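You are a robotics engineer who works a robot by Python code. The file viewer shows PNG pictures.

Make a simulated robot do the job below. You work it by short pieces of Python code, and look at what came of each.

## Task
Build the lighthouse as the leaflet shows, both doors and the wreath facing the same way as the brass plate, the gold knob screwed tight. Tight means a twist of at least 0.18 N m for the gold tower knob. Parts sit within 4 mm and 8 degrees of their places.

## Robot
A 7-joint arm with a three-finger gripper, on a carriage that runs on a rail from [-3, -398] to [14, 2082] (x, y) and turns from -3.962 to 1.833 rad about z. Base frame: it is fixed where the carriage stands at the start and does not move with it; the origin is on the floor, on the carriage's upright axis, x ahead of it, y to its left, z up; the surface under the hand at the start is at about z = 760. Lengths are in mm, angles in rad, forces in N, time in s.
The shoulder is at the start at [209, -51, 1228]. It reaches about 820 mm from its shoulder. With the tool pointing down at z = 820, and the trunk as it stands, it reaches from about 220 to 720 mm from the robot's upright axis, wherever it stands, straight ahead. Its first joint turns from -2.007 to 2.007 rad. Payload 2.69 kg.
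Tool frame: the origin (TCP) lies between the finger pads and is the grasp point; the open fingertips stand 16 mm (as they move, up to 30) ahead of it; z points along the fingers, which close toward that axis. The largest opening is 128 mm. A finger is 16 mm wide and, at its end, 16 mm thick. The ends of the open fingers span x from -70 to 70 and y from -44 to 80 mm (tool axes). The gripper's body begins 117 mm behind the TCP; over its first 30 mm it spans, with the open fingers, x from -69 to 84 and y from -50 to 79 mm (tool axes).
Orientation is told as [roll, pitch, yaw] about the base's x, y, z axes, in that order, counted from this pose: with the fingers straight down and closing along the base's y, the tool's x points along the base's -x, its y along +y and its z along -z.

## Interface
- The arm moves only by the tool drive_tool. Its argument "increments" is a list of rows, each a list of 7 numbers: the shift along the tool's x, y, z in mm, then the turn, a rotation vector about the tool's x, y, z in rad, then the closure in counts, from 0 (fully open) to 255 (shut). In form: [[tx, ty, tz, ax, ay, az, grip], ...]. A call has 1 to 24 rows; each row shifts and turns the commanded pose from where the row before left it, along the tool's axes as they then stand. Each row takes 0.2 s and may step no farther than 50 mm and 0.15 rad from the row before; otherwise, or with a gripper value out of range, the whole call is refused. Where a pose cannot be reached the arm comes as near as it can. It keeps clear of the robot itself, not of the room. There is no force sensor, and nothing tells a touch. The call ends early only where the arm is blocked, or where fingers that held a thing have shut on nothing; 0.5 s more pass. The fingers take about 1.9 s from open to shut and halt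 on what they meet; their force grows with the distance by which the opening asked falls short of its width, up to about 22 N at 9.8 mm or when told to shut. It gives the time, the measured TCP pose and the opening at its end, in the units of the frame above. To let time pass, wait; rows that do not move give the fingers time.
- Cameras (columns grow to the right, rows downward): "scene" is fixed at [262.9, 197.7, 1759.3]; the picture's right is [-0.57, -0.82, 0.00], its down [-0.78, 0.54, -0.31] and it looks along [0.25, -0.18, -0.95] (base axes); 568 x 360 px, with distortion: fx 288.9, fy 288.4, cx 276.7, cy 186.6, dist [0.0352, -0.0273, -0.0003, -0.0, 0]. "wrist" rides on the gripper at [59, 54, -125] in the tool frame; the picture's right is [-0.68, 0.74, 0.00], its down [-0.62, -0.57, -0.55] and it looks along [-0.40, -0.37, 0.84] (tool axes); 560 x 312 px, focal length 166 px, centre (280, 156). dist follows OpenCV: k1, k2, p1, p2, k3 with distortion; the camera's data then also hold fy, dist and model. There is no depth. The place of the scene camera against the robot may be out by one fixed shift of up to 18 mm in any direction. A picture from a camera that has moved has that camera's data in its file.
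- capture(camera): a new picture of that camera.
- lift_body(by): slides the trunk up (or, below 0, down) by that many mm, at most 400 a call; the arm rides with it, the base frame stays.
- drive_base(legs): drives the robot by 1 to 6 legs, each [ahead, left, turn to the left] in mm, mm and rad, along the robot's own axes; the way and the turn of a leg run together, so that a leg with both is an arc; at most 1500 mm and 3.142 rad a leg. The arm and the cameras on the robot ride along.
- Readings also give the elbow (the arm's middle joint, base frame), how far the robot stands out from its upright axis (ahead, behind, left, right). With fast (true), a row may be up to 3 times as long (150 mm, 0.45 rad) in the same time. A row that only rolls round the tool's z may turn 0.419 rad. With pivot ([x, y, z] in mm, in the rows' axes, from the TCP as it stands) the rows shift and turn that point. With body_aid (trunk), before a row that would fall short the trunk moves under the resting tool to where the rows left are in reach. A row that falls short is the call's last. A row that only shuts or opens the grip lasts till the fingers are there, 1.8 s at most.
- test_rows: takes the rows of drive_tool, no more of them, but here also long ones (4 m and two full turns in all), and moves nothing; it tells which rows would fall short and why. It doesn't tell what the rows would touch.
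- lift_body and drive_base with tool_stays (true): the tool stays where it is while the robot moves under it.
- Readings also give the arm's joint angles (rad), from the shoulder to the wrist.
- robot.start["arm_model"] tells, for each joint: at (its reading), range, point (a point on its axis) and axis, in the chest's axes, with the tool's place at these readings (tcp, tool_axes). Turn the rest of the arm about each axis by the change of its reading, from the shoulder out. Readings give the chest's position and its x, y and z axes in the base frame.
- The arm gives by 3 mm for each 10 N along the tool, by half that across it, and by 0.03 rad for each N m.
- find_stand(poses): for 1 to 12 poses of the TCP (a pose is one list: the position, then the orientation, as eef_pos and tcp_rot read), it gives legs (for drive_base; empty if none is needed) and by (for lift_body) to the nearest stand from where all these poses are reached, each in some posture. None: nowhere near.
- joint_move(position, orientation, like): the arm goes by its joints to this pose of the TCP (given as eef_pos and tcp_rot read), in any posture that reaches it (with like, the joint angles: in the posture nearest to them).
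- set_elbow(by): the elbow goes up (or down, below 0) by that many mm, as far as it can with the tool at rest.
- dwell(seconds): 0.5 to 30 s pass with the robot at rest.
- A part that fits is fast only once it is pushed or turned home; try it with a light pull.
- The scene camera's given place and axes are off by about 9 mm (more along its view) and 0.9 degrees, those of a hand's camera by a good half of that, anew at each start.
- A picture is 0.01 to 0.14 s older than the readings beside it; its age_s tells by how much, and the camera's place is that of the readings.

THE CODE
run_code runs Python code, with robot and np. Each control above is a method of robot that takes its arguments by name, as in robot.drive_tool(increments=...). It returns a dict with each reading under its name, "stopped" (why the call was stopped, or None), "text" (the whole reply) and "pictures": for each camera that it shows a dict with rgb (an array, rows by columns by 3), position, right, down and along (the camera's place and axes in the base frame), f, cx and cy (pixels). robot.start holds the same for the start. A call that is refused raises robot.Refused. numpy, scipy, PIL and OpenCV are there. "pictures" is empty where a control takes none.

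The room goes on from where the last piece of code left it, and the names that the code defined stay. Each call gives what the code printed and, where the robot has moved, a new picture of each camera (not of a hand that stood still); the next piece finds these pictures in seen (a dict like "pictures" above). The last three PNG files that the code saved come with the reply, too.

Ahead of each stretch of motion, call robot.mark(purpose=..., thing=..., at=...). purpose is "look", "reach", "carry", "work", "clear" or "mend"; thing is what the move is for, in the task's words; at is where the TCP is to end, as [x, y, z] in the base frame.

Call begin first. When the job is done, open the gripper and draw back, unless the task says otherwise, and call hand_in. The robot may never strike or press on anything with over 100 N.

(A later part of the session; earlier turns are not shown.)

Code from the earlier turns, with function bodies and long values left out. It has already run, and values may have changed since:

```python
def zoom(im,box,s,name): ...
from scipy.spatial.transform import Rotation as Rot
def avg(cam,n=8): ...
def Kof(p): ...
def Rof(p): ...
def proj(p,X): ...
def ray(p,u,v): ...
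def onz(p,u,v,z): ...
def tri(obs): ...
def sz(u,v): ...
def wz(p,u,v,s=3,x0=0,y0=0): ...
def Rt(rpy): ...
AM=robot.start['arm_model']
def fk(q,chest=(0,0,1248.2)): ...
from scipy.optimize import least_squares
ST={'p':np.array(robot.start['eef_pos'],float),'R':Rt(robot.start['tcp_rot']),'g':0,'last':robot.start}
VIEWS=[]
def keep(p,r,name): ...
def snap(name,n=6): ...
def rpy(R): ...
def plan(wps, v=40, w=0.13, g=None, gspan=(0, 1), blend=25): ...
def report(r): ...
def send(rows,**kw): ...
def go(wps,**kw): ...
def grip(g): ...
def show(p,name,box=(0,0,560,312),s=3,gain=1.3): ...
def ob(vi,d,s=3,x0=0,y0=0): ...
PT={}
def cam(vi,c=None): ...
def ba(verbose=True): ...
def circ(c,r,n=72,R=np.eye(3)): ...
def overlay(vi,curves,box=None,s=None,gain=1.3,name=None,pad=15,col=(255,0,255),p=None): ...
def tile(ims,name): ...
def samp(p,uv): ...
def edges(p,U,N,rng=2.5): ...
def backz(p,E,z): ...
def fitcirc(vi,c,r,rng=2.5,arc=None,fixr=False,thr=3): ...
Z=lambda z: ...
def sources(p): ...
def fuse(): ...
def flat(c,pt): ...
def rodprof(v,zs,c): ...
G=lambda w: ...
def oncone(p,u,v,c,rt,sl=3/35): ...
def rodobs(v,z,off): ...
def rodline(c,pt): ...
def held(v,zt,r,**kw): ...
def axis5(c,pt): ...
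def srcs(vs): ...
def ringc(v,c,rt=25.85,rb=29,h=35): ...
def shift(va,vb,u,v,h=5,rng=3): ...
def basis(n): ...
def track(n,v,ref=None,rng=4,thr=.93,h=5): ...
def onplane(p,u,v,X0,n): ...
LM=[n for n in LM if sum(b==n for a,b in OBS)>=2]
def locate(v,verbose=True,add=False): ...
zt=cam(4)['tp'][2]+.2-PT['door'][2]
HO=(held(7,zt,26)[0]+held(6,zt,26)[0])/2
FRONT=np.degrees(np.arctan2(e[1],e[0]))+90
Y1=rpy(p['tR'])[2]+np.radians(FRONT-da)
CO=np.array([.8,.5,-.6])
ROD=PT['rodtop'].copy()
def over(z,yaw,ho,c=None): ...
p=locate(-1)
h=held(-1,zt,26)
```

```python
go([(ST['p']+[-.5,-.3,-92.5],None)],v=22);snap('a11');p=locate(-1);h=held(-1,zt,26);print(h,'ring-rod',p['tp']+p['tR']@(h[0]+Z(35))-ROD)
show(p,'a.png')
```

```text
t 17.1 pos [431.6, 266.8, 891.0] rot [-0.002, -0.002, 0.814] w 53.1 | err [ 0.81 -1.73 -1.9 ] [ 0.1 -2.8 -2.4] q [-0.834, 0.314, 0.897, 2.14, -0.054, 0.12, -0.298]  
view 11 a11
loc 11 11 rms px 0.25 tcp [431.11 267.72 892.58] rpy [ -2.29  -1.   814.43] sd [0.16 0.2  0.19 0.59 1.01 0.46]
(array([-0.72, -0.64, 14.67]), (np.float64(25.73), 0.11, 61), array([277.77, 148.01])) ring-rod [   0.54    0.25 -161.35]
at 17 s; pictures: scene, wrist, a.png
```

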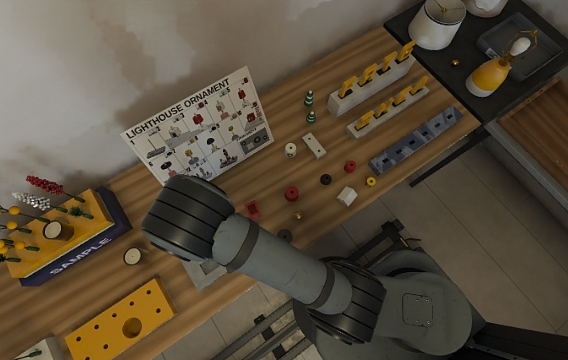

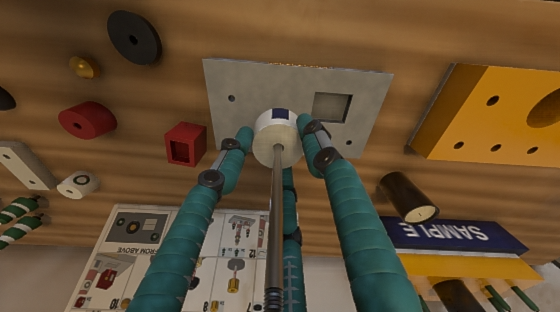

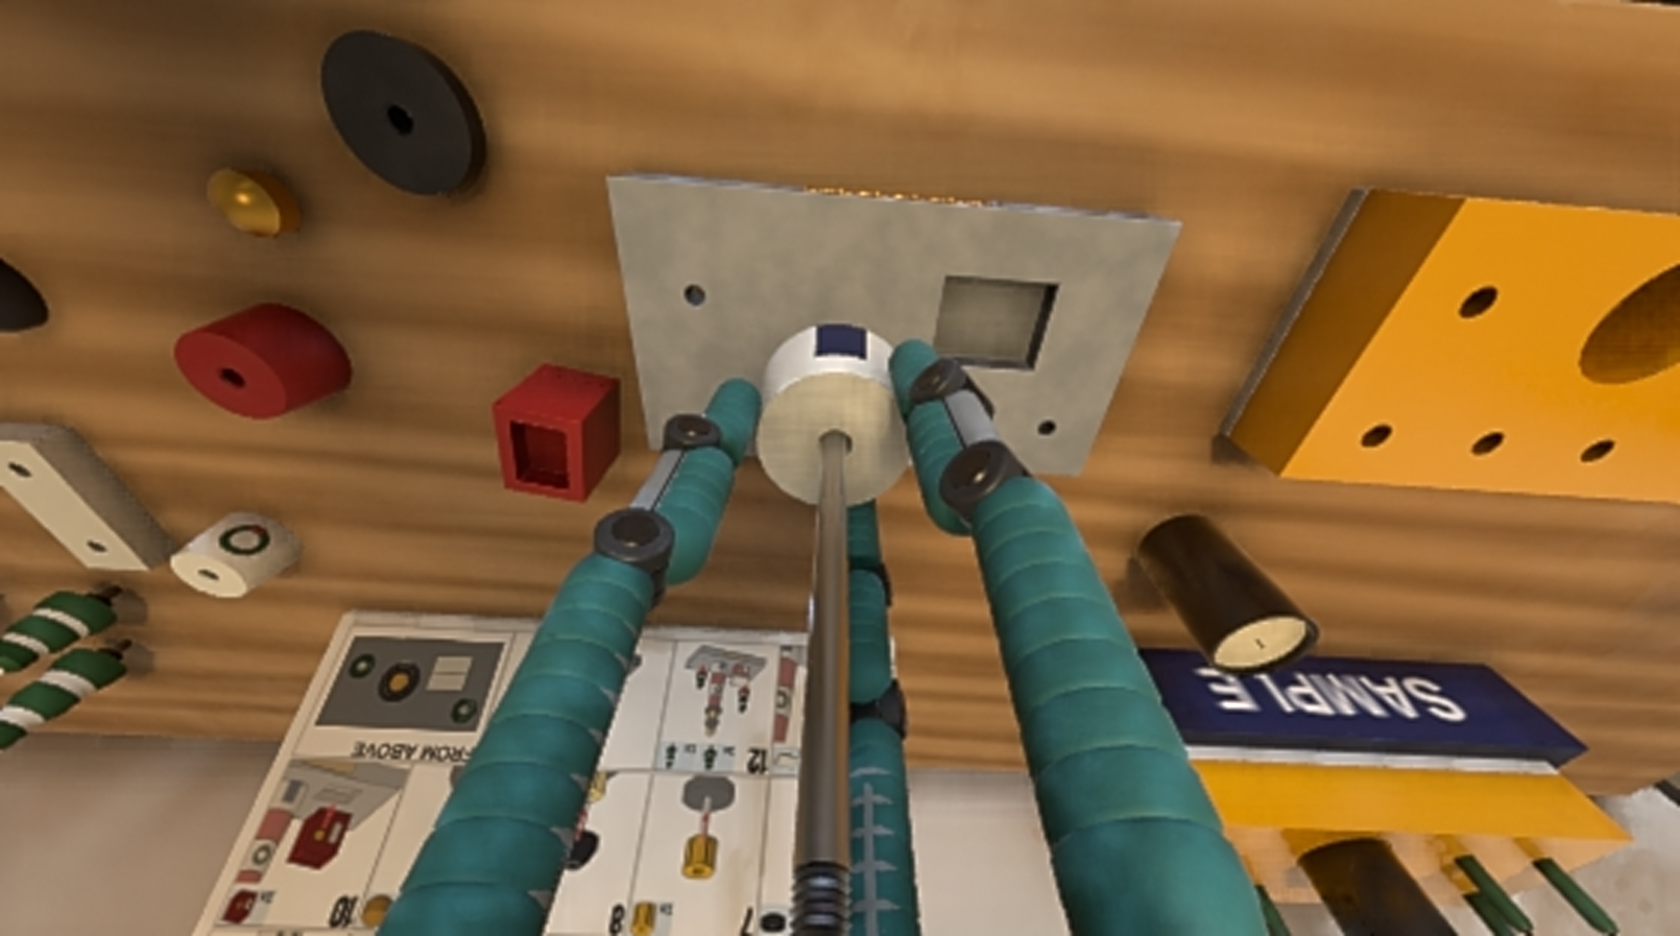

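```python
robot.mark(purpose='clear',thing='white ring with the door',at=[431,268,1055])
grip(G(72));snap('a12');p=locate(-1)
c=fitcirc(-1,np.r_[ROD[:2],786.5+35],26,rng=4);print(c)
def spoke(c,az,r0,r1,dz=0): 
    d=np.array([np.cos(np.radians(az)),np.sin(np.radians(az)),0]);return np.array([c+r0*d,c+r1*d-Z(dz)])
tile([overlay(-1,[circ(c[0],26),circ(c[0]-Z(35),29),spoke(c[0],FRONT,26,29,35)],box=(245,85,315,150),s=12)],'a.png')
```

```text
t 17.9 pos [431.8, 267.9, 891.2] rot [-0.002, -0.002, 0.814] w 71.3 | err [ 1.01 -0.63 -1.7 ] [ 0.1 -2.8 -2.4] q [-0.834, 0.312, 0.897, 2.142, -0.051, 0.119, -0.3]  
view 12 a12
loc 12 9 rms px 0.26 tcp [430.19 268.67 891.5 ] rpy [ -1.08  -0.05 814.33] sd [0.17 0.21 0.18 0.6  1.13 0.45]
(array([432.72, 267.97, 821.5 ]), np.float64(25.73), 0.14, 68)
view -1 box (245, 85, 315, 150) s 12 size (840, 780)
at 18 s; pictures: scene, wrist, a.png
```

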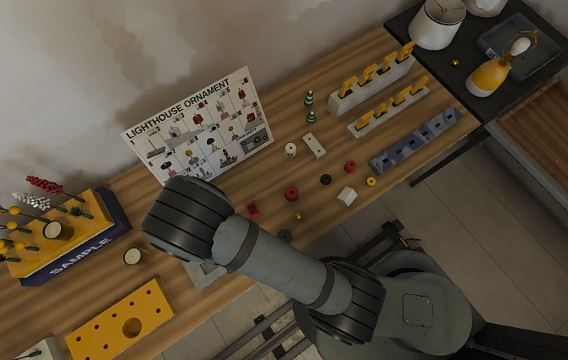

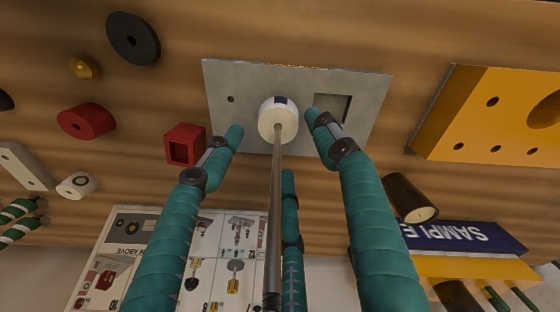

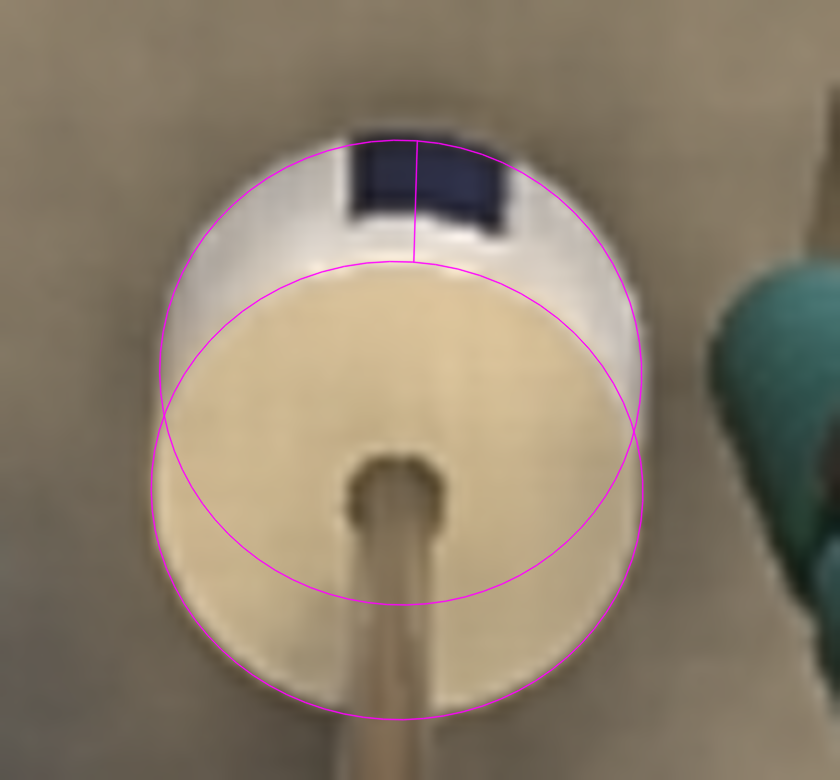

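```python
for n in ['hR','bFL','bFR','o1','o2','o3','o4','gal','redL','h1','h2','wreath','knob']:
    u=proj(cam(11),PT[n]);print(n,shift(11,12,*u,5))
BM=['hR','hL','bFL','bFR','bBL','bBR'];LM=[n for n in LM if n not in BM]+['gal','redL','wreath','redS']
for v in (8,9,10,11,12):
    p=locate(v)
    for n in BM:
        u=track(n,v)
        if u is not None: print('   ',n,(onz(p,*u,PT[n][2])-PT[n])[:2],end='')
    print()
```

```text
hR (array([-0.7 ,  0.92]), np.float32(0.989))
bFL (array([-0.7 ,  1.17]), np.float32(0.95))
bFR (array([-1.01, -0.19]), np.float32(0.971))
o1 (array([-0.15,  1.  ]), np.float32(0.998))
o2 (array([-0.22,  0.96]), np.float32(0.996))
o3 (array([-0.19,  0.89]), np.float32(0.995))
o4 (array([-0.16,  0.89]), np.float32(0.994))
gal (array([-1.43,  0.36]), np.float32(0.951))
redL (array([-1.23,  0.87]), np.float32(0.99))
h1 (array([-1.48,  0.86]), np.float32(0.982))
h2 (array([-1.01,  0.88]), np.float32(0.985))
wreath (array([-0.67,  0.89]), np.float32(0.979))
knob (array([-1.42,  0.86]), np.float32(0.998))
loc 8 32 rms px 0.13 tcp [ 430.56  266.21 1059.49] rpy [ -2.3   -1.04 815.96] sd [0.22 0.23 0.16 0.37 0.65 0.35]
    hR [-0.19 -0.13]    hL [-0.32 -0.  ]    bFL [-0.31  0.08]    bFR [-1.71  0.06]    bBL [0.46 1.06]    bBR [1.25 0.6 ]
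loc 9 32 rms px 0.12 tcp [ 430.44  267.78 1047.02] rpy [ -2.86   0.58 814.41] sd [0.21 0.22 0.15 0.35 0.62 0.34]
    hR [-0.07  0.04]    hL [-0.2   0.09]    bFL [-0.71  0.04]    bFR [-2.62  0.49]    bBL [0.18 1.49]    bBR [1.33 0.45]
loc 10 21 rms px 0.15 tcp [431.12 267.92 984.48] rpy [ -0.96   1.04 814.03] sd [0.18 0.24 0.15 0.43 0.74 0.36]
    hR [-0.26 -0.  ]    hL [-0.29 -0.03]    bFL [-0.94 -0.27]    bFR [-1.24  0.11]    bBL [-0.44  1.24]    bBR [0.93 0.56]
loc 11 10 rms px 0.25 tcp [430.82 267.51 892.76] rpy [ -1.71  -0.42 814.99] sd [0.16 0.32 0.17 0.6  0.98 0.51]
    hR [-0.12 -0.63]    hL [-0.48 -0.16]    bFL [-0.94  0.27]    bFR [-0.64 -0.37]
loc 12 8 rms px 0.25 tcp [430.15 268.47 891.68] rpy [ -0.74   0.43 814.76] sd [0.19 0.38 0.2  0.65 1.16 0.56]
    hR [ 0.16 -0.5 ]    bFL [-0.35  0.09]    bFR [-1.67 -0.22]
at 18 s; pictures: none, as the robot has not moved
```

```python
LO,HI=np.array(AM['range']).T
def ik(pos,R,q0,chest):
    def res(q):
        p,r,_=fk(q,np.array(chest));return np.r_[p-pos,Rot.from_matrix(r@R.T).as_rotvec()*300,(q-q0)*1.]
    s=least_squares(res,np.clip(q0,LO+.06,HI-.06),bounds=(LO+.05,HI-.05));return s.x,np.linalg.norm(s.fun[:6])
q0=np.array(ST['last']['joint angles'])
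for dz in (0,-120,-200):
    print(dz)
    for n,pos in dict(top=(431,268,1070),low=(431,268,850),cot=(420,340,830),redL=(462,-22,812),gal=(352,87,792),knob=(388,6,792),lant=(340,-278,795),roof=(345,-175,795),wreath=(604,-117,810)).items():
        print('  ',n,*ik(np.array(pos,float),Rt([0,0,.74]),q0,(0,0,1248+dz)))
```

```text
0
   top [-0.81  0.28  0.34  2.11 -0.21  0.8  -0.42] 0.006029838611391784
   low [-0.85  0.33  1.04  2.08 -0.01  0.03 -0.23] 0.003373375801973993
   cot [-0.93  0.26  1.14  1.87 -0.04  0.16 -0.1 ] 0.005840316334554818
   redL [-0.74  1.17  1.18  1.96 -0.46 -0.   -0.71] 0.018798732035314222
   gal [-0.68  0.75  1.35  2.46  0.2  -0.78 -0.61] 0.013592014443642253
   knob [-1.29  1.76  1.25  1.89 -0.48 -0.   -0.73] 0.028509162625205222
   lant [-0.1   1.27  1.24  1.9  -0.83 -0.   -1.08] 0.009843421856527238
   roof [-0.68  1.71  1.24  1.9  -0.76 -0.   -1.01] 0.01712130399694039
   wreath [-0.04  0.35  1.29  1.46 -0.11  0.45 -1.16] 0.015925515502396202
-120
   top [-0.78  0.23  0.14  1.83 -0.39  1.39 -0.59] 0.011833079559599625
   low [-0.83  0.3   0.63  2.19 -0.1   0.38 -0.31] 0.0023854235789921223
   cot [-0.93  0.25  0.75  2.01 -0.11  0.44 -0.17] 0.004077846994144737
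   redL [-0.24  0.48  0.71  2.4  -0.02  0.04 -0.98] 0.06920673303809691
   gal [-1.09  1.33  0.78  2.52  0.04 -0.18 -0.93] 0.01862718773266578
   knob [-0.94  1.41  0.79  2.35 -0.48 -0.   -0.73] 0.020594116826371977
   lant [ 0.34  0.7   0.78  2.36 -0.77 -0.   -1.02] 0.010617461351362073
   roof [-0.31  1.34  0.78  2.36 -0.76 -0.   -1.01] 0.011976228081749599
   wreath [-0.05  0.36  0.94  1.64 -0.17  0.65 -1.22] 0.01395565090063494
-200
   top [-0.74  0.17  0.11  1.52 -0.57  1.82 -0.75] 0.020531331528264994
   low [-0.81  0.28  0.39  2.14 -0.18  0.71 -0.39] 0.005270648076484356
   cot [-0.91  0.23  0.53  1.98 -0.19  0.73 -0.24] 0.00600958905322544
   redL [-0.23  0.46  0.4   2.4  -0.1   0.4  -1.07] 0.011702217101032922
   gal [-1.13  1.37  0.43  2.52 -0.06  0.22 -1.04] 0.025274689394385683
   knob [-0.72  1.16  0.43  2.52 -0.06  0.22 -1.23] 0.026754443396646618
   lant [ 0.39  0.62  0.46  2.41 -0.08  0.32 -1.83] 0.026493991166900512
   roof [-0.11  1.09  0.42  2.52 -0.06  0.24 -1.78] 0.03509497096409248
   wreath [-0.04  0.35  0.75  1.64 -0.23  0.88 -1.28] 0.015037612514376162
at 18 s; pictures: none, as the robot has not moved
```

```python
robot.mark(purpose='reach',thing='large red ring',at=[462,-22,811])
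go([((431,267,1062),0.8),(np.array([462.4,-22,1055])+CO,0.74)],v=42,blend=30,g=G(66))
r=robot.lift_body(by=-180);ST['last']=r;ST['p']=ST['p']+Z(-180);report(r)
snap('b1');p=locate(-1);c=fitcirc(-1,PT['redL'],22.7);print(c);show(p,'a.png')
```

```text
t 21.0 pos [462.6, -20.9, 1054.2] rot [-0.002, -0.003, 0.738] w 65.3 | err [-0.6  0.6 -0.2] [ 0.5 -3.6 -2. ] q [-0.213, 0.429, 0.251, 2.358, -0.155, 0.614, -1.112]  
t 23.8 pos [462.5, -20.5, 874.1] rot [-0.004, -0.003, 0.736] w 65.3 | err [-0.7  1.  -0.3] [-0.9 -4.9 -4. ] q [-0.243, 0.471, 0.258, 2.349, -0.161, 0.616, -1.122]  
view 13 b1
loc 13 5 rms px 0.17 tcp [462.75 -21.03 874.18] rpy [ -2.11  -3.39 737.98] sd [0.18 0.23 0.21 1.15 1.1  0.76]
(array([462.36, -22.41, 795.88]), np.float64(22.5), 0.14, 70)
at 24 s; pictures: scene, wrist, a.png
```

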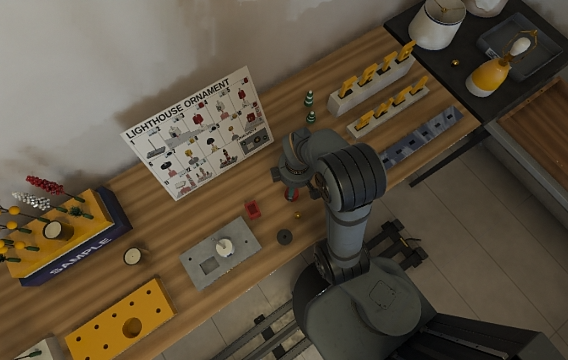

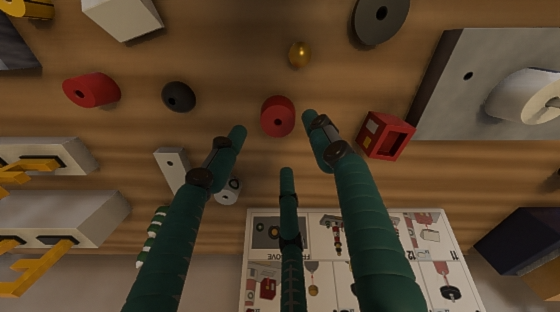

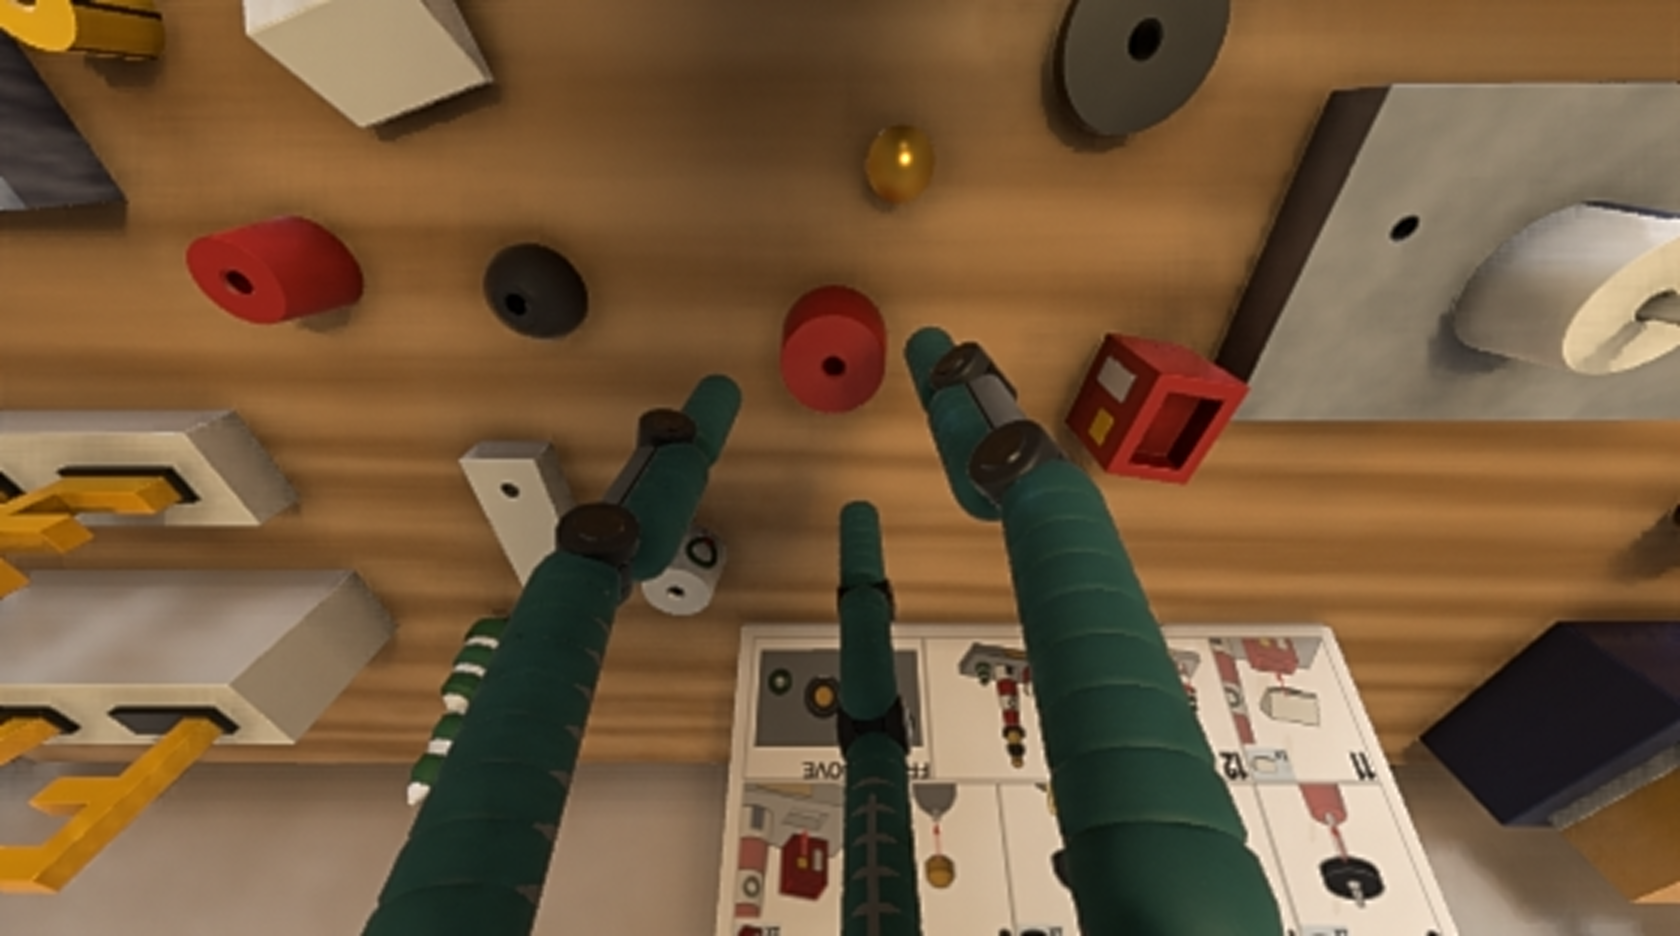

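```python
LM.remove('redL')
go([(np.array([462.4,-22.4,812])+CO,0.74)],v=28);grip(G(38));snap('b2');p=locate(-1);zt=p['tp'][2]-PT['redL'][2];h=held(-1,zt,22.6);print(h)
robot.mark(purpose='carry',thing='large red ring',at=[431,267,892])
rows=plan([((463,-21,880),None),((445,170,1078),None),(over(1068,.74,h[0])+CO,None),(over(1062,.74,h[0])+CO,None)],blend=20)
print(len(rows),robot.test_rows(increments=rows[:24])['text'])
send(rows);snap('b3');p=locate(-1);h=held(-1,zt,22.6);print(h,'ring-rod',p['tp']+p['tR']@(h[0]+Z(35))-ROD)
tile([overlay(v,ringc(v,h[0],22.6,26),box=(230,70,330,185),s=7) for v in (-2,-1)],'a.png')
```

```text
t 25.0 pos [461.8, -21.9, 812.1] rot [-0.004, -0.002, 0.736] w 65.3 | err [-1.4  0.   0.7] [-1.6 -4.2 -4. ] q [-0.262, 0.503, 0.476, 2.405, -0.079, 0.298, -1.049]  
t 25.7 pos [461.7, -21.8, 812.1] rot [-0.004, -0.002, 0.736] w 47.0 | err [-1.5  0.1  0.7] [-1.6 -4.2 -4. ] q [-0.262, 0.503, 0.476, 2.405, -0.079, 0.297, -1.049]  
view 14 b2
loc 14 3 rms px 0.25 tcp [461.92 -21.4  810.93] rpy [ -0.59  -1.51 738.21] sd [0.41 0.4  0.38 1.58 1.66 1.43]
(array([-0.49, -0.38, 15.05]), (np.float64(22.45), 0.13, 67), array([277.81, 147.52]))
13 every row is in reach
t 28.8 pos [429.0, 269.4, 1063.2] rot [-0.004, -0.003, 0.738] w 47.0 | err [-2.82  1.44  1.8 ] [-0.9 -4.9 -2. ] q [-0.726, 0.143, 0.103, 1.651, -0.504, 1.66, -0.654]  
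view 15 b3
loc 15 30 rms px 0.14 tcp [ 428.99  268.75 1062.51] rpy [ -3.78  -1.48 738.98] sd [0.25 0.25 0.18 0.39 0.72 0.39]
(array([-0.64, -0.6 , 15.05]), (np.float64(22.53), 0.22, 62), array([277.75, 147.75])) ring-rod [-1.59  1.13  8.2 ]
view -2 box (230, 70, 330, 185) s 7 size (700, 805)
view -1 box (230, 70, 330, 185) s 7 size (700, 805)
at 29 s; pictures: scene, wrist, a.png
```

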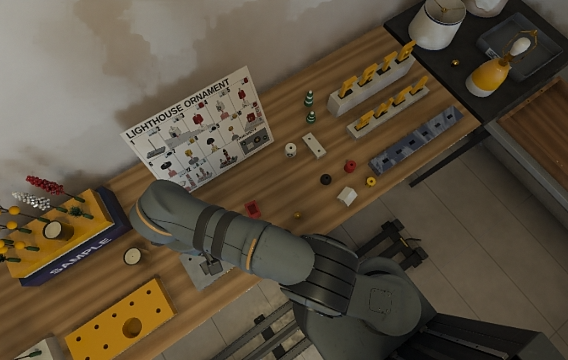

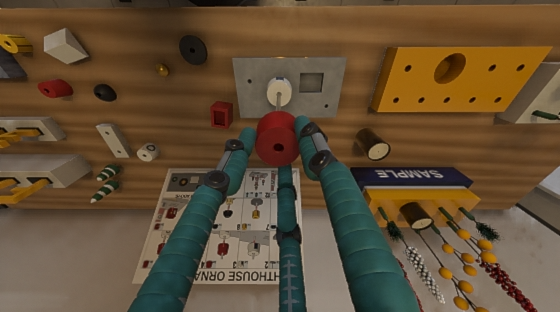

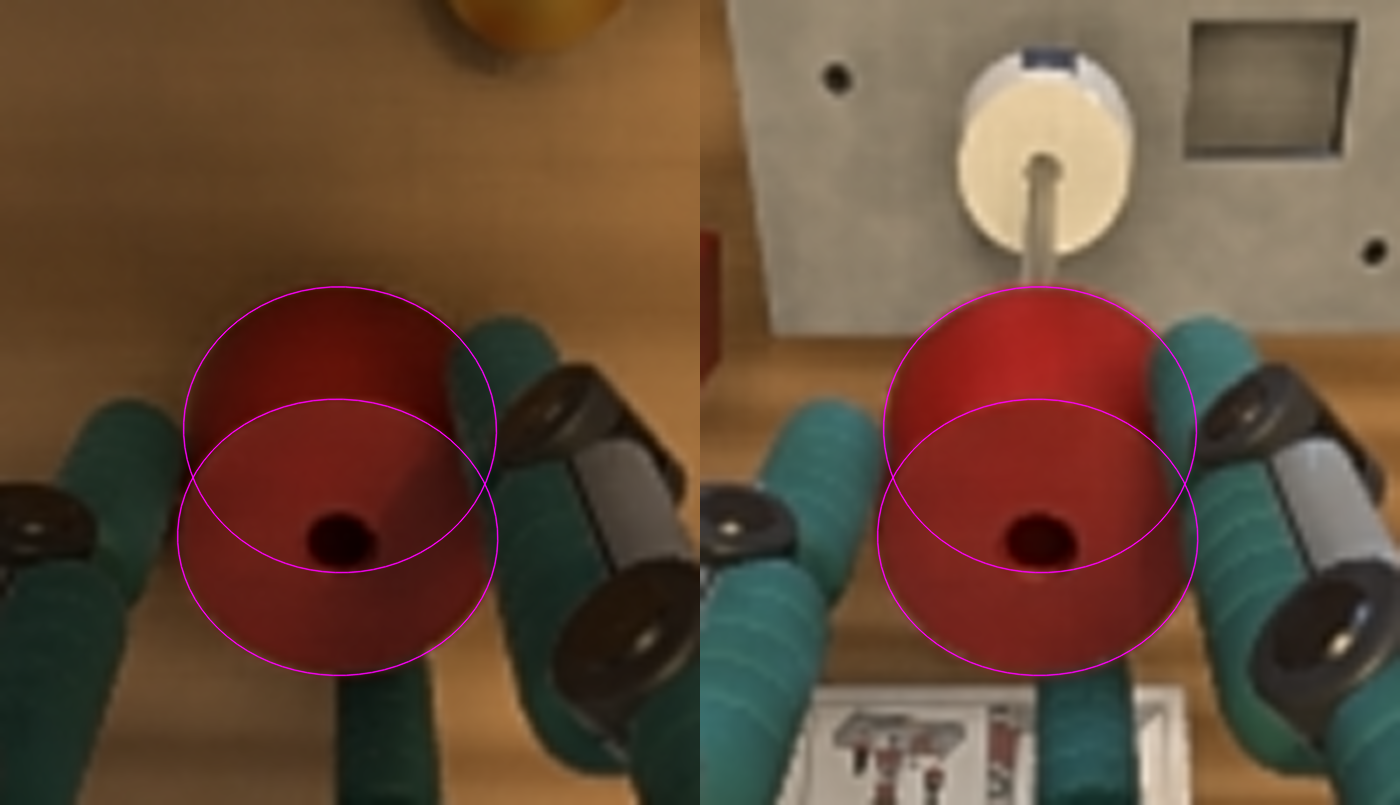

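```python
NOLD=len(VIEWS)
def fuse():
    for p in VIEWS[NOLD:]:
        S=sources(p);S[2]=(p['cp'],p['cR']);w=[1,1,.35];p['tp']=np.average([s[0] for s in S],0,w);p['tR']=Rot.from_matrix([s[1] for s in S]).mean(w).as_matrix()
def sync(p): ST['p']=p['tp'].copy();ST['R']=p['tR'].copy()
def look(name):
    snap(name);p=locate(-1);sync(p);return p
def chk(name,zt,r,H,**kw):
    p=look(name);h=held(-1,zt,r,**kw);d=p['tp']+p['tR']@(h[0]+Z(H))-ROD;print('held',h[0],h[1],'part-rod',d);return h[0],d
sync(p);HO=np.array([-.55,-.5,zt])
go([(over(1057.5,.74,HO),.74)],v=4)
ho,d=chk('b4',zt,22.6,35)
```

```text
t 29.8 pos [432.9, 267.9, 1056.6] rot [0.006, 0.002, 0.739] w 47.0 | err [ 2.    0.39 -0.9 ] [ 3.1  5.5 -1. ] q [-0.716, 0.147, 0.119, 1.658, -0.485, 1.637, -0.661]  
view 16 b4
loc 16 30 rms px 0.12 tcp [ 432.43  267.79 1056.75] rpy [  7.41   0.91 738.77] sd [0.24 0.24 0.17 0.38 0.71 0.38]
held [-0.6  -0.68 15.04] (np.float64(22.51), 0.21, 63) part-rod [1.4  0.42 2.44]
at 30 s; pictures: scene, wrist
```

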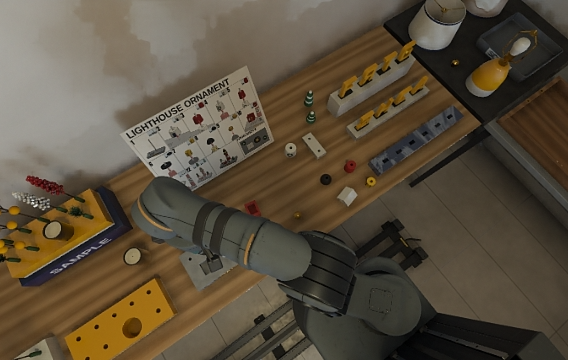

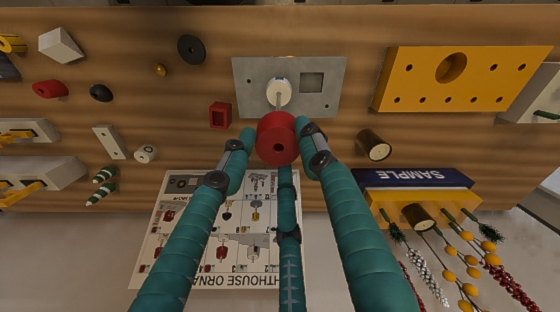

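```python
go([(ST['p']+[-1.3,-.3,-1.5],[.004,0,.739]),(ST['p']+[-1.3,-.3,-9],[.002,0,.739])],v=4,blend=1)
ho,d=chk('b5',zt,22.6,35)
```

```text
t 30.8 pos [432.6, 266.3, 1046.7] rot [-0.003, -0.002, 0.738] w 47.0 | err [ 1.47 -1.19 -1.05] [-2.4 -4.8 -1. ] q [-0.761, 0.206, 0.117, 1.702, -0.469, 1.578, -0.649]  
view 17 b5
loc 17 31 rms px 0.14 tcp [ 431.25  267.07 1047.28] rpy [ -2.47  -1.1  738.72] sd [0.22 0.23 0.16 0.36 0.67 0.36]
held [-0.6  -0.69 15.05] (np.float64(22.55), 0.27, 63) part-rod [ 0.65 -0.61 -7.03]
at 31 s; pictures: scene, wrist
```

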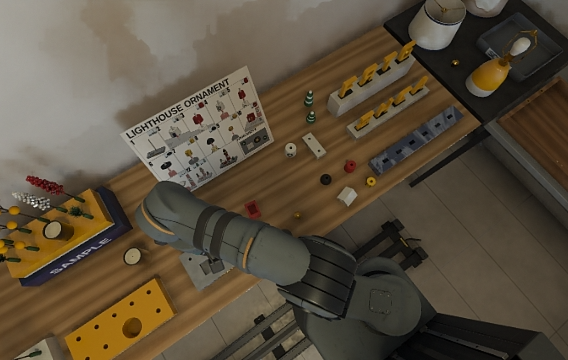

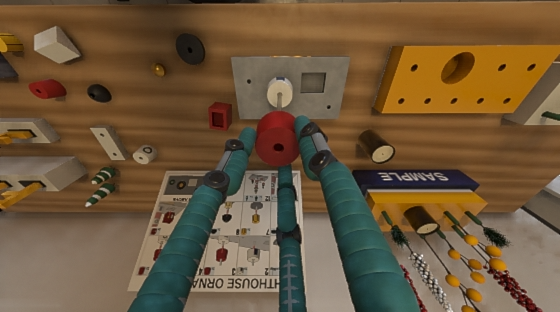

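```python
go([(np.r_[ST['p'][:2]+[-.5,.5],891.5],None)],v=24)
ho,d=chk('b6',zt,22.6,35)
```

```text
t 33.0 pos [431.3, 266.6, 891.7] rot [-0.003, 0.0, 0.736] w 47.0 | err [ 0.55 -0.97  0.2 ] [-1.1  0.5 -2.7] q [-0.81, 0.278, 0.342, 2.103, -0.218, 0.812, -0.412]  
view 18 b6
loc 18 5 rms px 0.27 tcp [431.88 267.43 890.71] rpy [ -2.27   1.08 737.81] sd [0.45 0.45 0.43 0.97 1.23 0.99]
held [-0.57 -0.5  15.05] (np.float64(22.46), 0.26, 59) part-rod [   1.03   -0.19 -163.6 ]
at 33 s; pictures: scene, wrist
```

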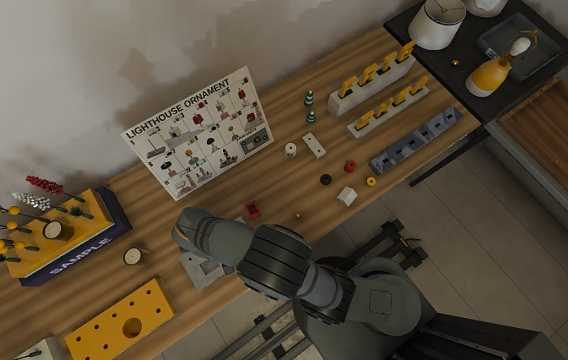

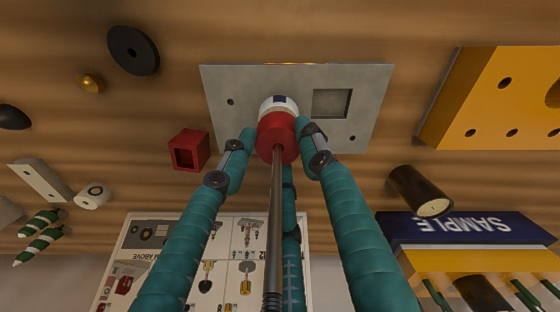

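```python
robot.mark(purpose='clear',thing='large red ring',at=[431,268,1055])
grip(G(62));snap('b7');p=locate(-1);print(fitcirc(-1,np.r_[ROD[:2],786.5+70],22.6,rng=4))
def unwrap(v,c,rt,rb,H,az0,span=70,gain=1.5):
    p=cam(v);az=np.radians(az0+np.arange(-span,span+.01,.25));t=np.arange(-3,H+3.01,.1)
    r=rt+(rb-rt)*t/H;X=np.stack([c[0]+r[:,None]*np.cos(az),c[1]+r[:,None]*np.sin(az),(c[2]-t)[:,None]+0*az],-1)
    im=np.clip(samp(p,proj(p,X))*gain,0,255).astype(np.uint8)
    for k in range(-span,span+1,10): im[:(400 if k==0 else 12):2,(k+span)*4]=(255,0,255)
    return im
ims=[]
for v in (6,11,13):
    c=fitcirc(v,PT['wreath'],19.6);print(c);ims.append(unwrap(v,c[0],20,23,35,150))
tile(ims,'a.png');print(PT['wreath'])
```

```text
t 33.8 pos [432.8, 268.7, 892.1] rot [-0.003, 0.0, 0.736] w 62.7 | err [0.92 1.27 1.39] [ 0.2 -1.3 -1.8] q [-0.81, 0.276, 0.344, 2.1, -0.218, 0.813, -0.41]  
view 19 b7
loc 19 5 rms px 0.30 tcp [432.55 268.36 891.17] rpy [ -1.48   1.26 738.02] sd [0.45 0.45 0.43 0.99 1.25 1.  ]
(array([433.58, 266.37, 856.5 ]), np.float64(22.78), 0.33, 60)
(array([ 602.84, -117.61,  796.27]), np.float64(19.75), 0.2, 69)
(array([ 602.91, -117.22,  796.27]), np.float64(19.68), 0.19, 71)
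(array([ 602.27, -117.29,  796.27]), np.float64(19.59), 0.23, 63)
[ 602.71 -117.52  796.27]
at 34 s; pictures: scene, wrist, a.png
```

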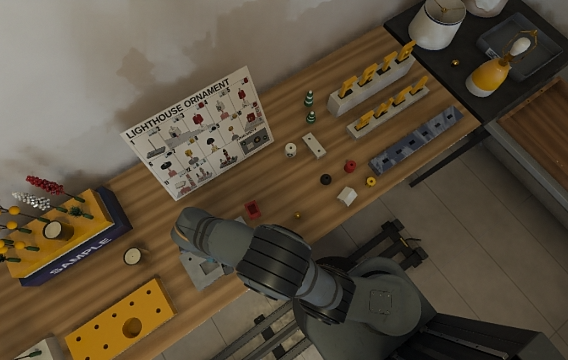

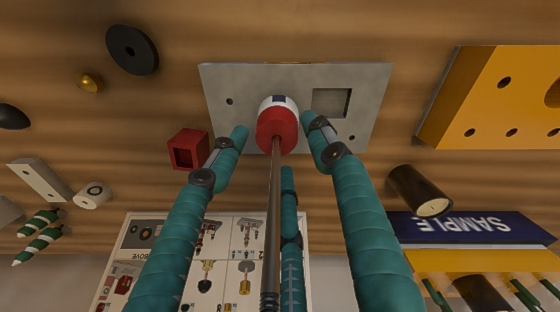

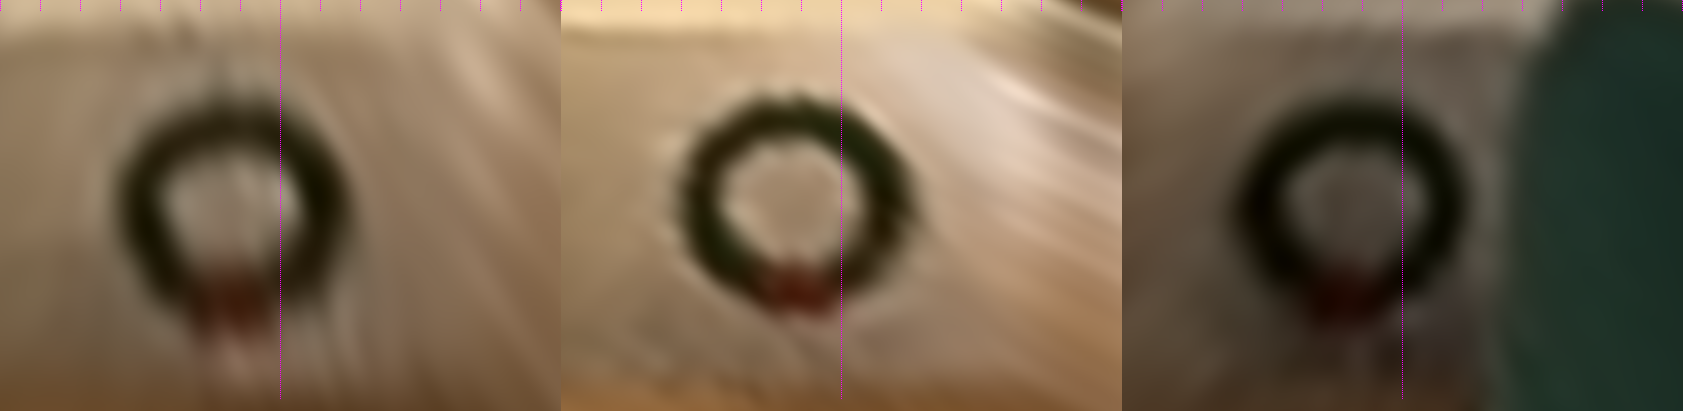

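```python
sync(p)
robot.mark(purpose='reach',thing='white ring with the wreath',at=[603,-117,806])
go([((432,267.5,1062),0.74),((470,180,1062),0.55),((602.7,-117.5,890),0.02),((602.7,-117.5,845),0.02)],v=44,blend=28,g=G(60))
p=look('c1');c=fitcirc(-1,PT['wreath'],19.6,rng=4);print(c)
```

```text
t 37.9 pos [603.3, -116.5, 849.0] rot [-0.005, -0.002, 0.021] w 59.2 | err [0.6 1.  4. ] [-5.  -2.1  1. ] q [-0.14, 0.48, 0.719, 1.6, -0.258, 0.955, -0.613]  
view 20 c1
loc 20 3 rms px 0.17 tcp [ 602.33 -116.04  847.21] rpy [-2.98 -1.29 21.52] sd [0.24 0.29 0.4  1.7  1.73 1.64]
(array([ 602.94, -117.75,  796.27]), np.float64(19.68), 0.19, 69)
at 38 s; pictures: scene, wrist
```

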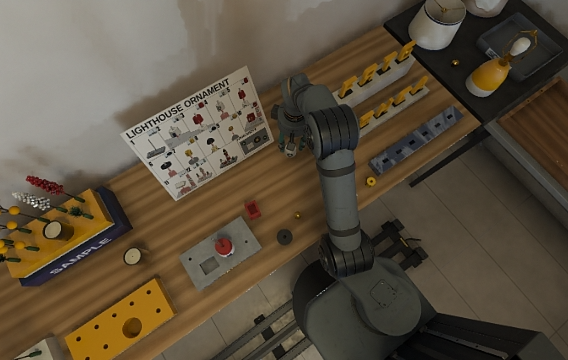

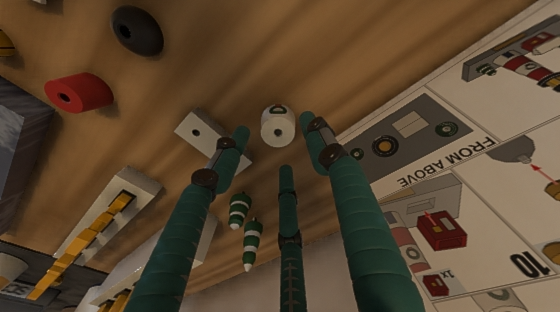

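```python
LM.remove('wreath')
go([(over(809.5,.02,np.array([-.5,-.5,0]),c[0]),[-.0015,-.0006,.02])],v=25);grip(G(32.5));p=look('c2');zt=p['tp'][2]-PT['wreath'][2];h=held(-1,zt,19.6);print(h)
robot.mark(purpose='carry',thing='white ring with the wreath',at=[431,267,905])
zh=ROD[2]+zt+35
go([(ST['p']+[-2,0,65],None),((462,190,zh+24),.65),(over(zh+22,.74,h[0]),.74),(over(zh+6,.74,h[0]),.74)],blend=18)
ho,d=chk('c3',zt,19.6,35)
def basechk(v=-1):
    p=cam(v);print('base',[(onz(p,*u,PT[n][2])-PT[n])[:2] for n in ('hR','hL') for u in [track(n,v%len(VIEWS))] if u is not None])
basechk();p=cam(-1)
tile([overlay(-1,ringc(-1,ho,19.6,22.7),box=(230,70,330,185),s=6),unwrap(-1,p['tp']+p['tR']@ho,20,23,35,FRONT)],'a.png')
```

```text
t 38.8 pos [602.7, -121.1, 807.8] rot [-0.005, -0.002, 0.021] w 59.2 | err [ 0.27 -3.84 -1.7 ] [-3.5 -1.5  1. ] q [-0.147, 0.497, 0.812, 1.616, -0.222, 0.827, -0.583]  
t 39.8 pos [602.3, -119.3, 808.1] rot [-0.001, 0.002, 0.02] w 42.2 | err [-0.13 -2.04 -1.4 ] [ 0.4  2.6 -0. ] q [-0.143, 0.492, 0.812, 1.609, -0.223, 0.84, -0.586]  
view 21 c2
loc 21 1 rms px 0.18 tcp [ 603.13 -118.24  807.76] rpy [-0.35  0.89 20.8 ] sd [0.26 0.39 0.41 1.75 1.78 1.72]
(array([-0.51, -0.64, 11.49]), (np.float64(19.65), 0.1, 59), array([277.59, 149.56]))
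t 43.6 pos [429.4, 267.5, 1058.2] rot [0.0, -0.005, 0.738] w 42.2 | err [-1.43 -0.14  1.45] [ 3.4 -3.7 -2. ] q [-0.761, 0.206, 0.105, 1.665, -0.489, 1.637, -0.674]  
view 22 c3
loc 22 30 rms px 0.15 tcp [ 428.5   268.49 1058.45] rpy [  2.84  -5.37 739.35] sd [0.23 0.24 0.17 0.39 0.69 0.38]
held [-0.65 -0.72 11.49] (np.float64(19.54), 0.11, 60) part-rod [-2.08  1.15  7.7 ]
base [array([-0.15, -0.32]), array([-0.33,  0.  ])]
view -1 box (230, 70, 330, 185) s 6 size (600, 690)
at 44 s; pictures: scene, wrist, a.png
```

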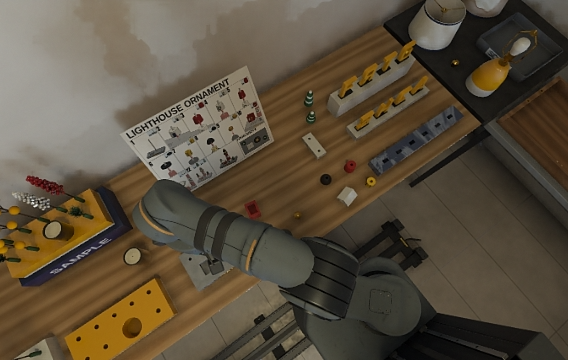

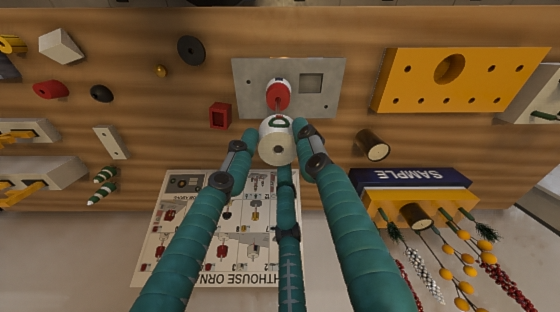

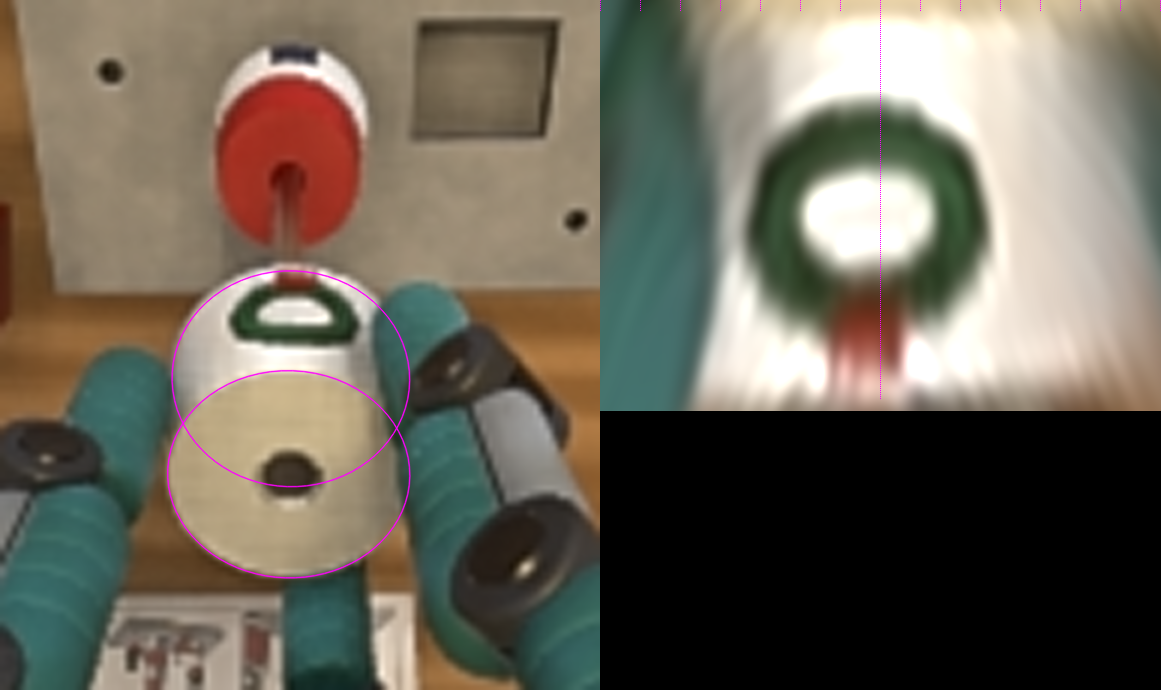

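```python
def bottom(v,c,r,H,span=50,gap=0):
    p=cam(v);az=np.degrees(np.arctan2(*(p['position']-c)[1::-1]));a=np.radians(az+np.r_[np.arange(-span,-gap+.1,10),np.arange(max(gap,10),span+.1,10)]);d=np.c_[np.cos(a),np.sin(a),0*a];C=c+(p['tR']@Z(H))
    U=proj(p,C+r*d);N=proj(p,C+(r+.1)*d)-U;N/=np.linalg.norm(N,axis=1)[:,None];E,g=edges(p,U,N);X=backz(p,E,C[2]);return np.hypot(*(X-C)[:,:2].T)
print(bottom(20,fitcirc(20,PT['wreath'],19.6)[0],22.7,35,70))
for v in (21,22):
    p=cam(v);print(bottom(v,p['tp']+p['tR']@held(v,zt,19.6)[0],22.7,35,70))
tile([overlay(20,[circ(c[0],19.6),circ(c[0]-Z(35),22.7)],s=9),overlay(21,ringc(21,ho,19.6,22.7),s=8),overlay(22,ringc(22,ho,19.6,22.7),s=8,gain=1)],'a.png')
```

```text
[23.22 23.22 23.47 23.21 19.88 21.04 21.55 23.71 21.3  21.43 20.79 23.71 23.59 23.34 23.09]
[21.03 21.15 20.27 23.25 20.26 20.7  22.03 23.91 21.59 20.37 23.14 23.14 22.92 23.03 23.03]
[20.92 23.69 20.27 23.47 20.26 20.81 21.92 24.13 23.36 20.48 23.36 23.36 23.25 23.03 23.03]
view 20 box (245, 89, 309, 161) s 9 size (576, 648)
view 21 box (242, 99, 312, 180) s 8 size (560, 648)
view 22 box (242, 99, 312, 180) s 8 size (560, 648)
at 44 s; pictures: a.png
```

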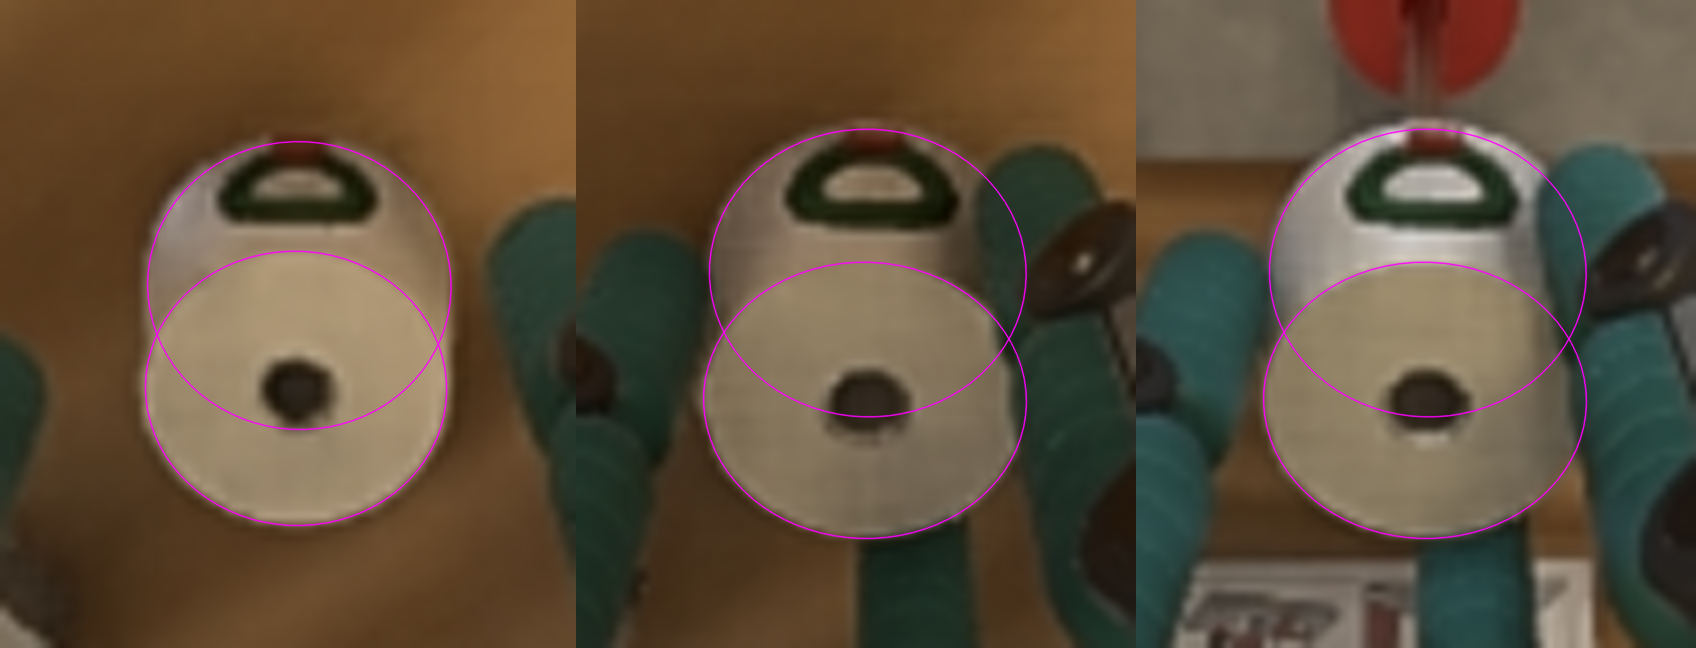

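```python
def sync(p,k=.4):
    ST['p']=ST['p']+k*(p['tp']-ST['p']);ST['R']=Rot.from_rotvec(.6*k*Rot.from_matrix(p['tR']@ST['R'].T).as_rotvec()).as_matrix()@ST['R']
p=cam(-1);ST['p']=p['tp']+[1.1,-.1,-1.3];ST['R']=Rt([0,-.001,.74])
Y=.74+np.radians(3);zh=ROD[2]+zt+36
go([(over(zh+2.5,Y,ho),Y),(over(zh-4,Y,ho),Y)],v=4,blend=1)
ho2,d=chk('c4',zt,19.6,36)
```

```text
t 45.0 pos [430.3, 265.9, 1046.7] rot [0.001, -0.003, 0.792] w 42.2 | err [-0.38 -1.66 -1.05] [ 2.8 -1.4 -0.4] q [-0.754, 0.201, 0.108, 1.707, -0.464, 1.578, -0.705]  
view 23 c4
loc 23 29 rms px 0.14 tcp [ 430.48  266.41 1047.62] rpy [  0.95  -5.88 792.83] sd [0.22 0.22 0.16 0.36 0.64 0.35]
held [-0.72 -0.63 11.49] (np.float64(19.58), 0.11, 62) part-rod [-0.04 -0.8  -4.13]
at 45 s; pictures: scene, wrist
```

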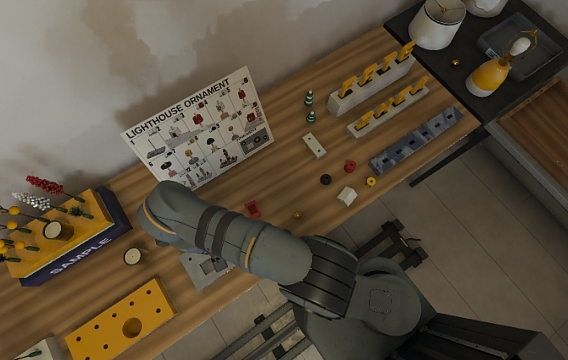

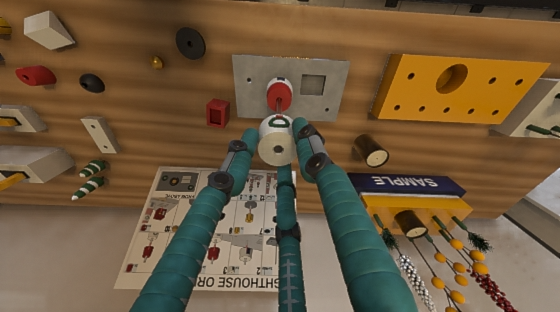

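```python
LM+=['hR','hL']
go([(over(906,Y,ho)+[-.7,0,0],[0,.001,Y])],v=24)
ho2,d=chk('c5',zt,19.6,36);p=cam(-1)
tile([overlay(-1,ringc(-1,ho2,19.6,22.7),box=(230,70,330,185),s=6),unwrap(-1,p['tp']+p['tR']@ho2,20,23,35,FRONT,gain=1.2)],'a.png')
```

```text
t 47.0 pos [432.4, 268.0, 906.3] rot [-0.002, -0.003, 0.794] w 42.2 | err [2.42 0.44 0.3 ] [ 1.4 -4.2  1.6] q [-0.799, 0.265, 0.302, 2.086, -0.232, 0.874, -0.485]  
view 24 c5
loc 24 13 rms px 0.21 tcp [431.19 267.83 906.09] rpy [ -0.33  -4.65 792.87] sd [0.15 0.24 0.17 0.47 0.92 0.41]
held [-0.58 -0.69 11.49] (np.float64(19.51), 0.17, 59) part-rod [   0.62    0.39 -145.66]
view -1 box (230, 70, 330, 185) s 6 size (600, 690)
at 47 s; pictures: scene, wrist, a.png
```

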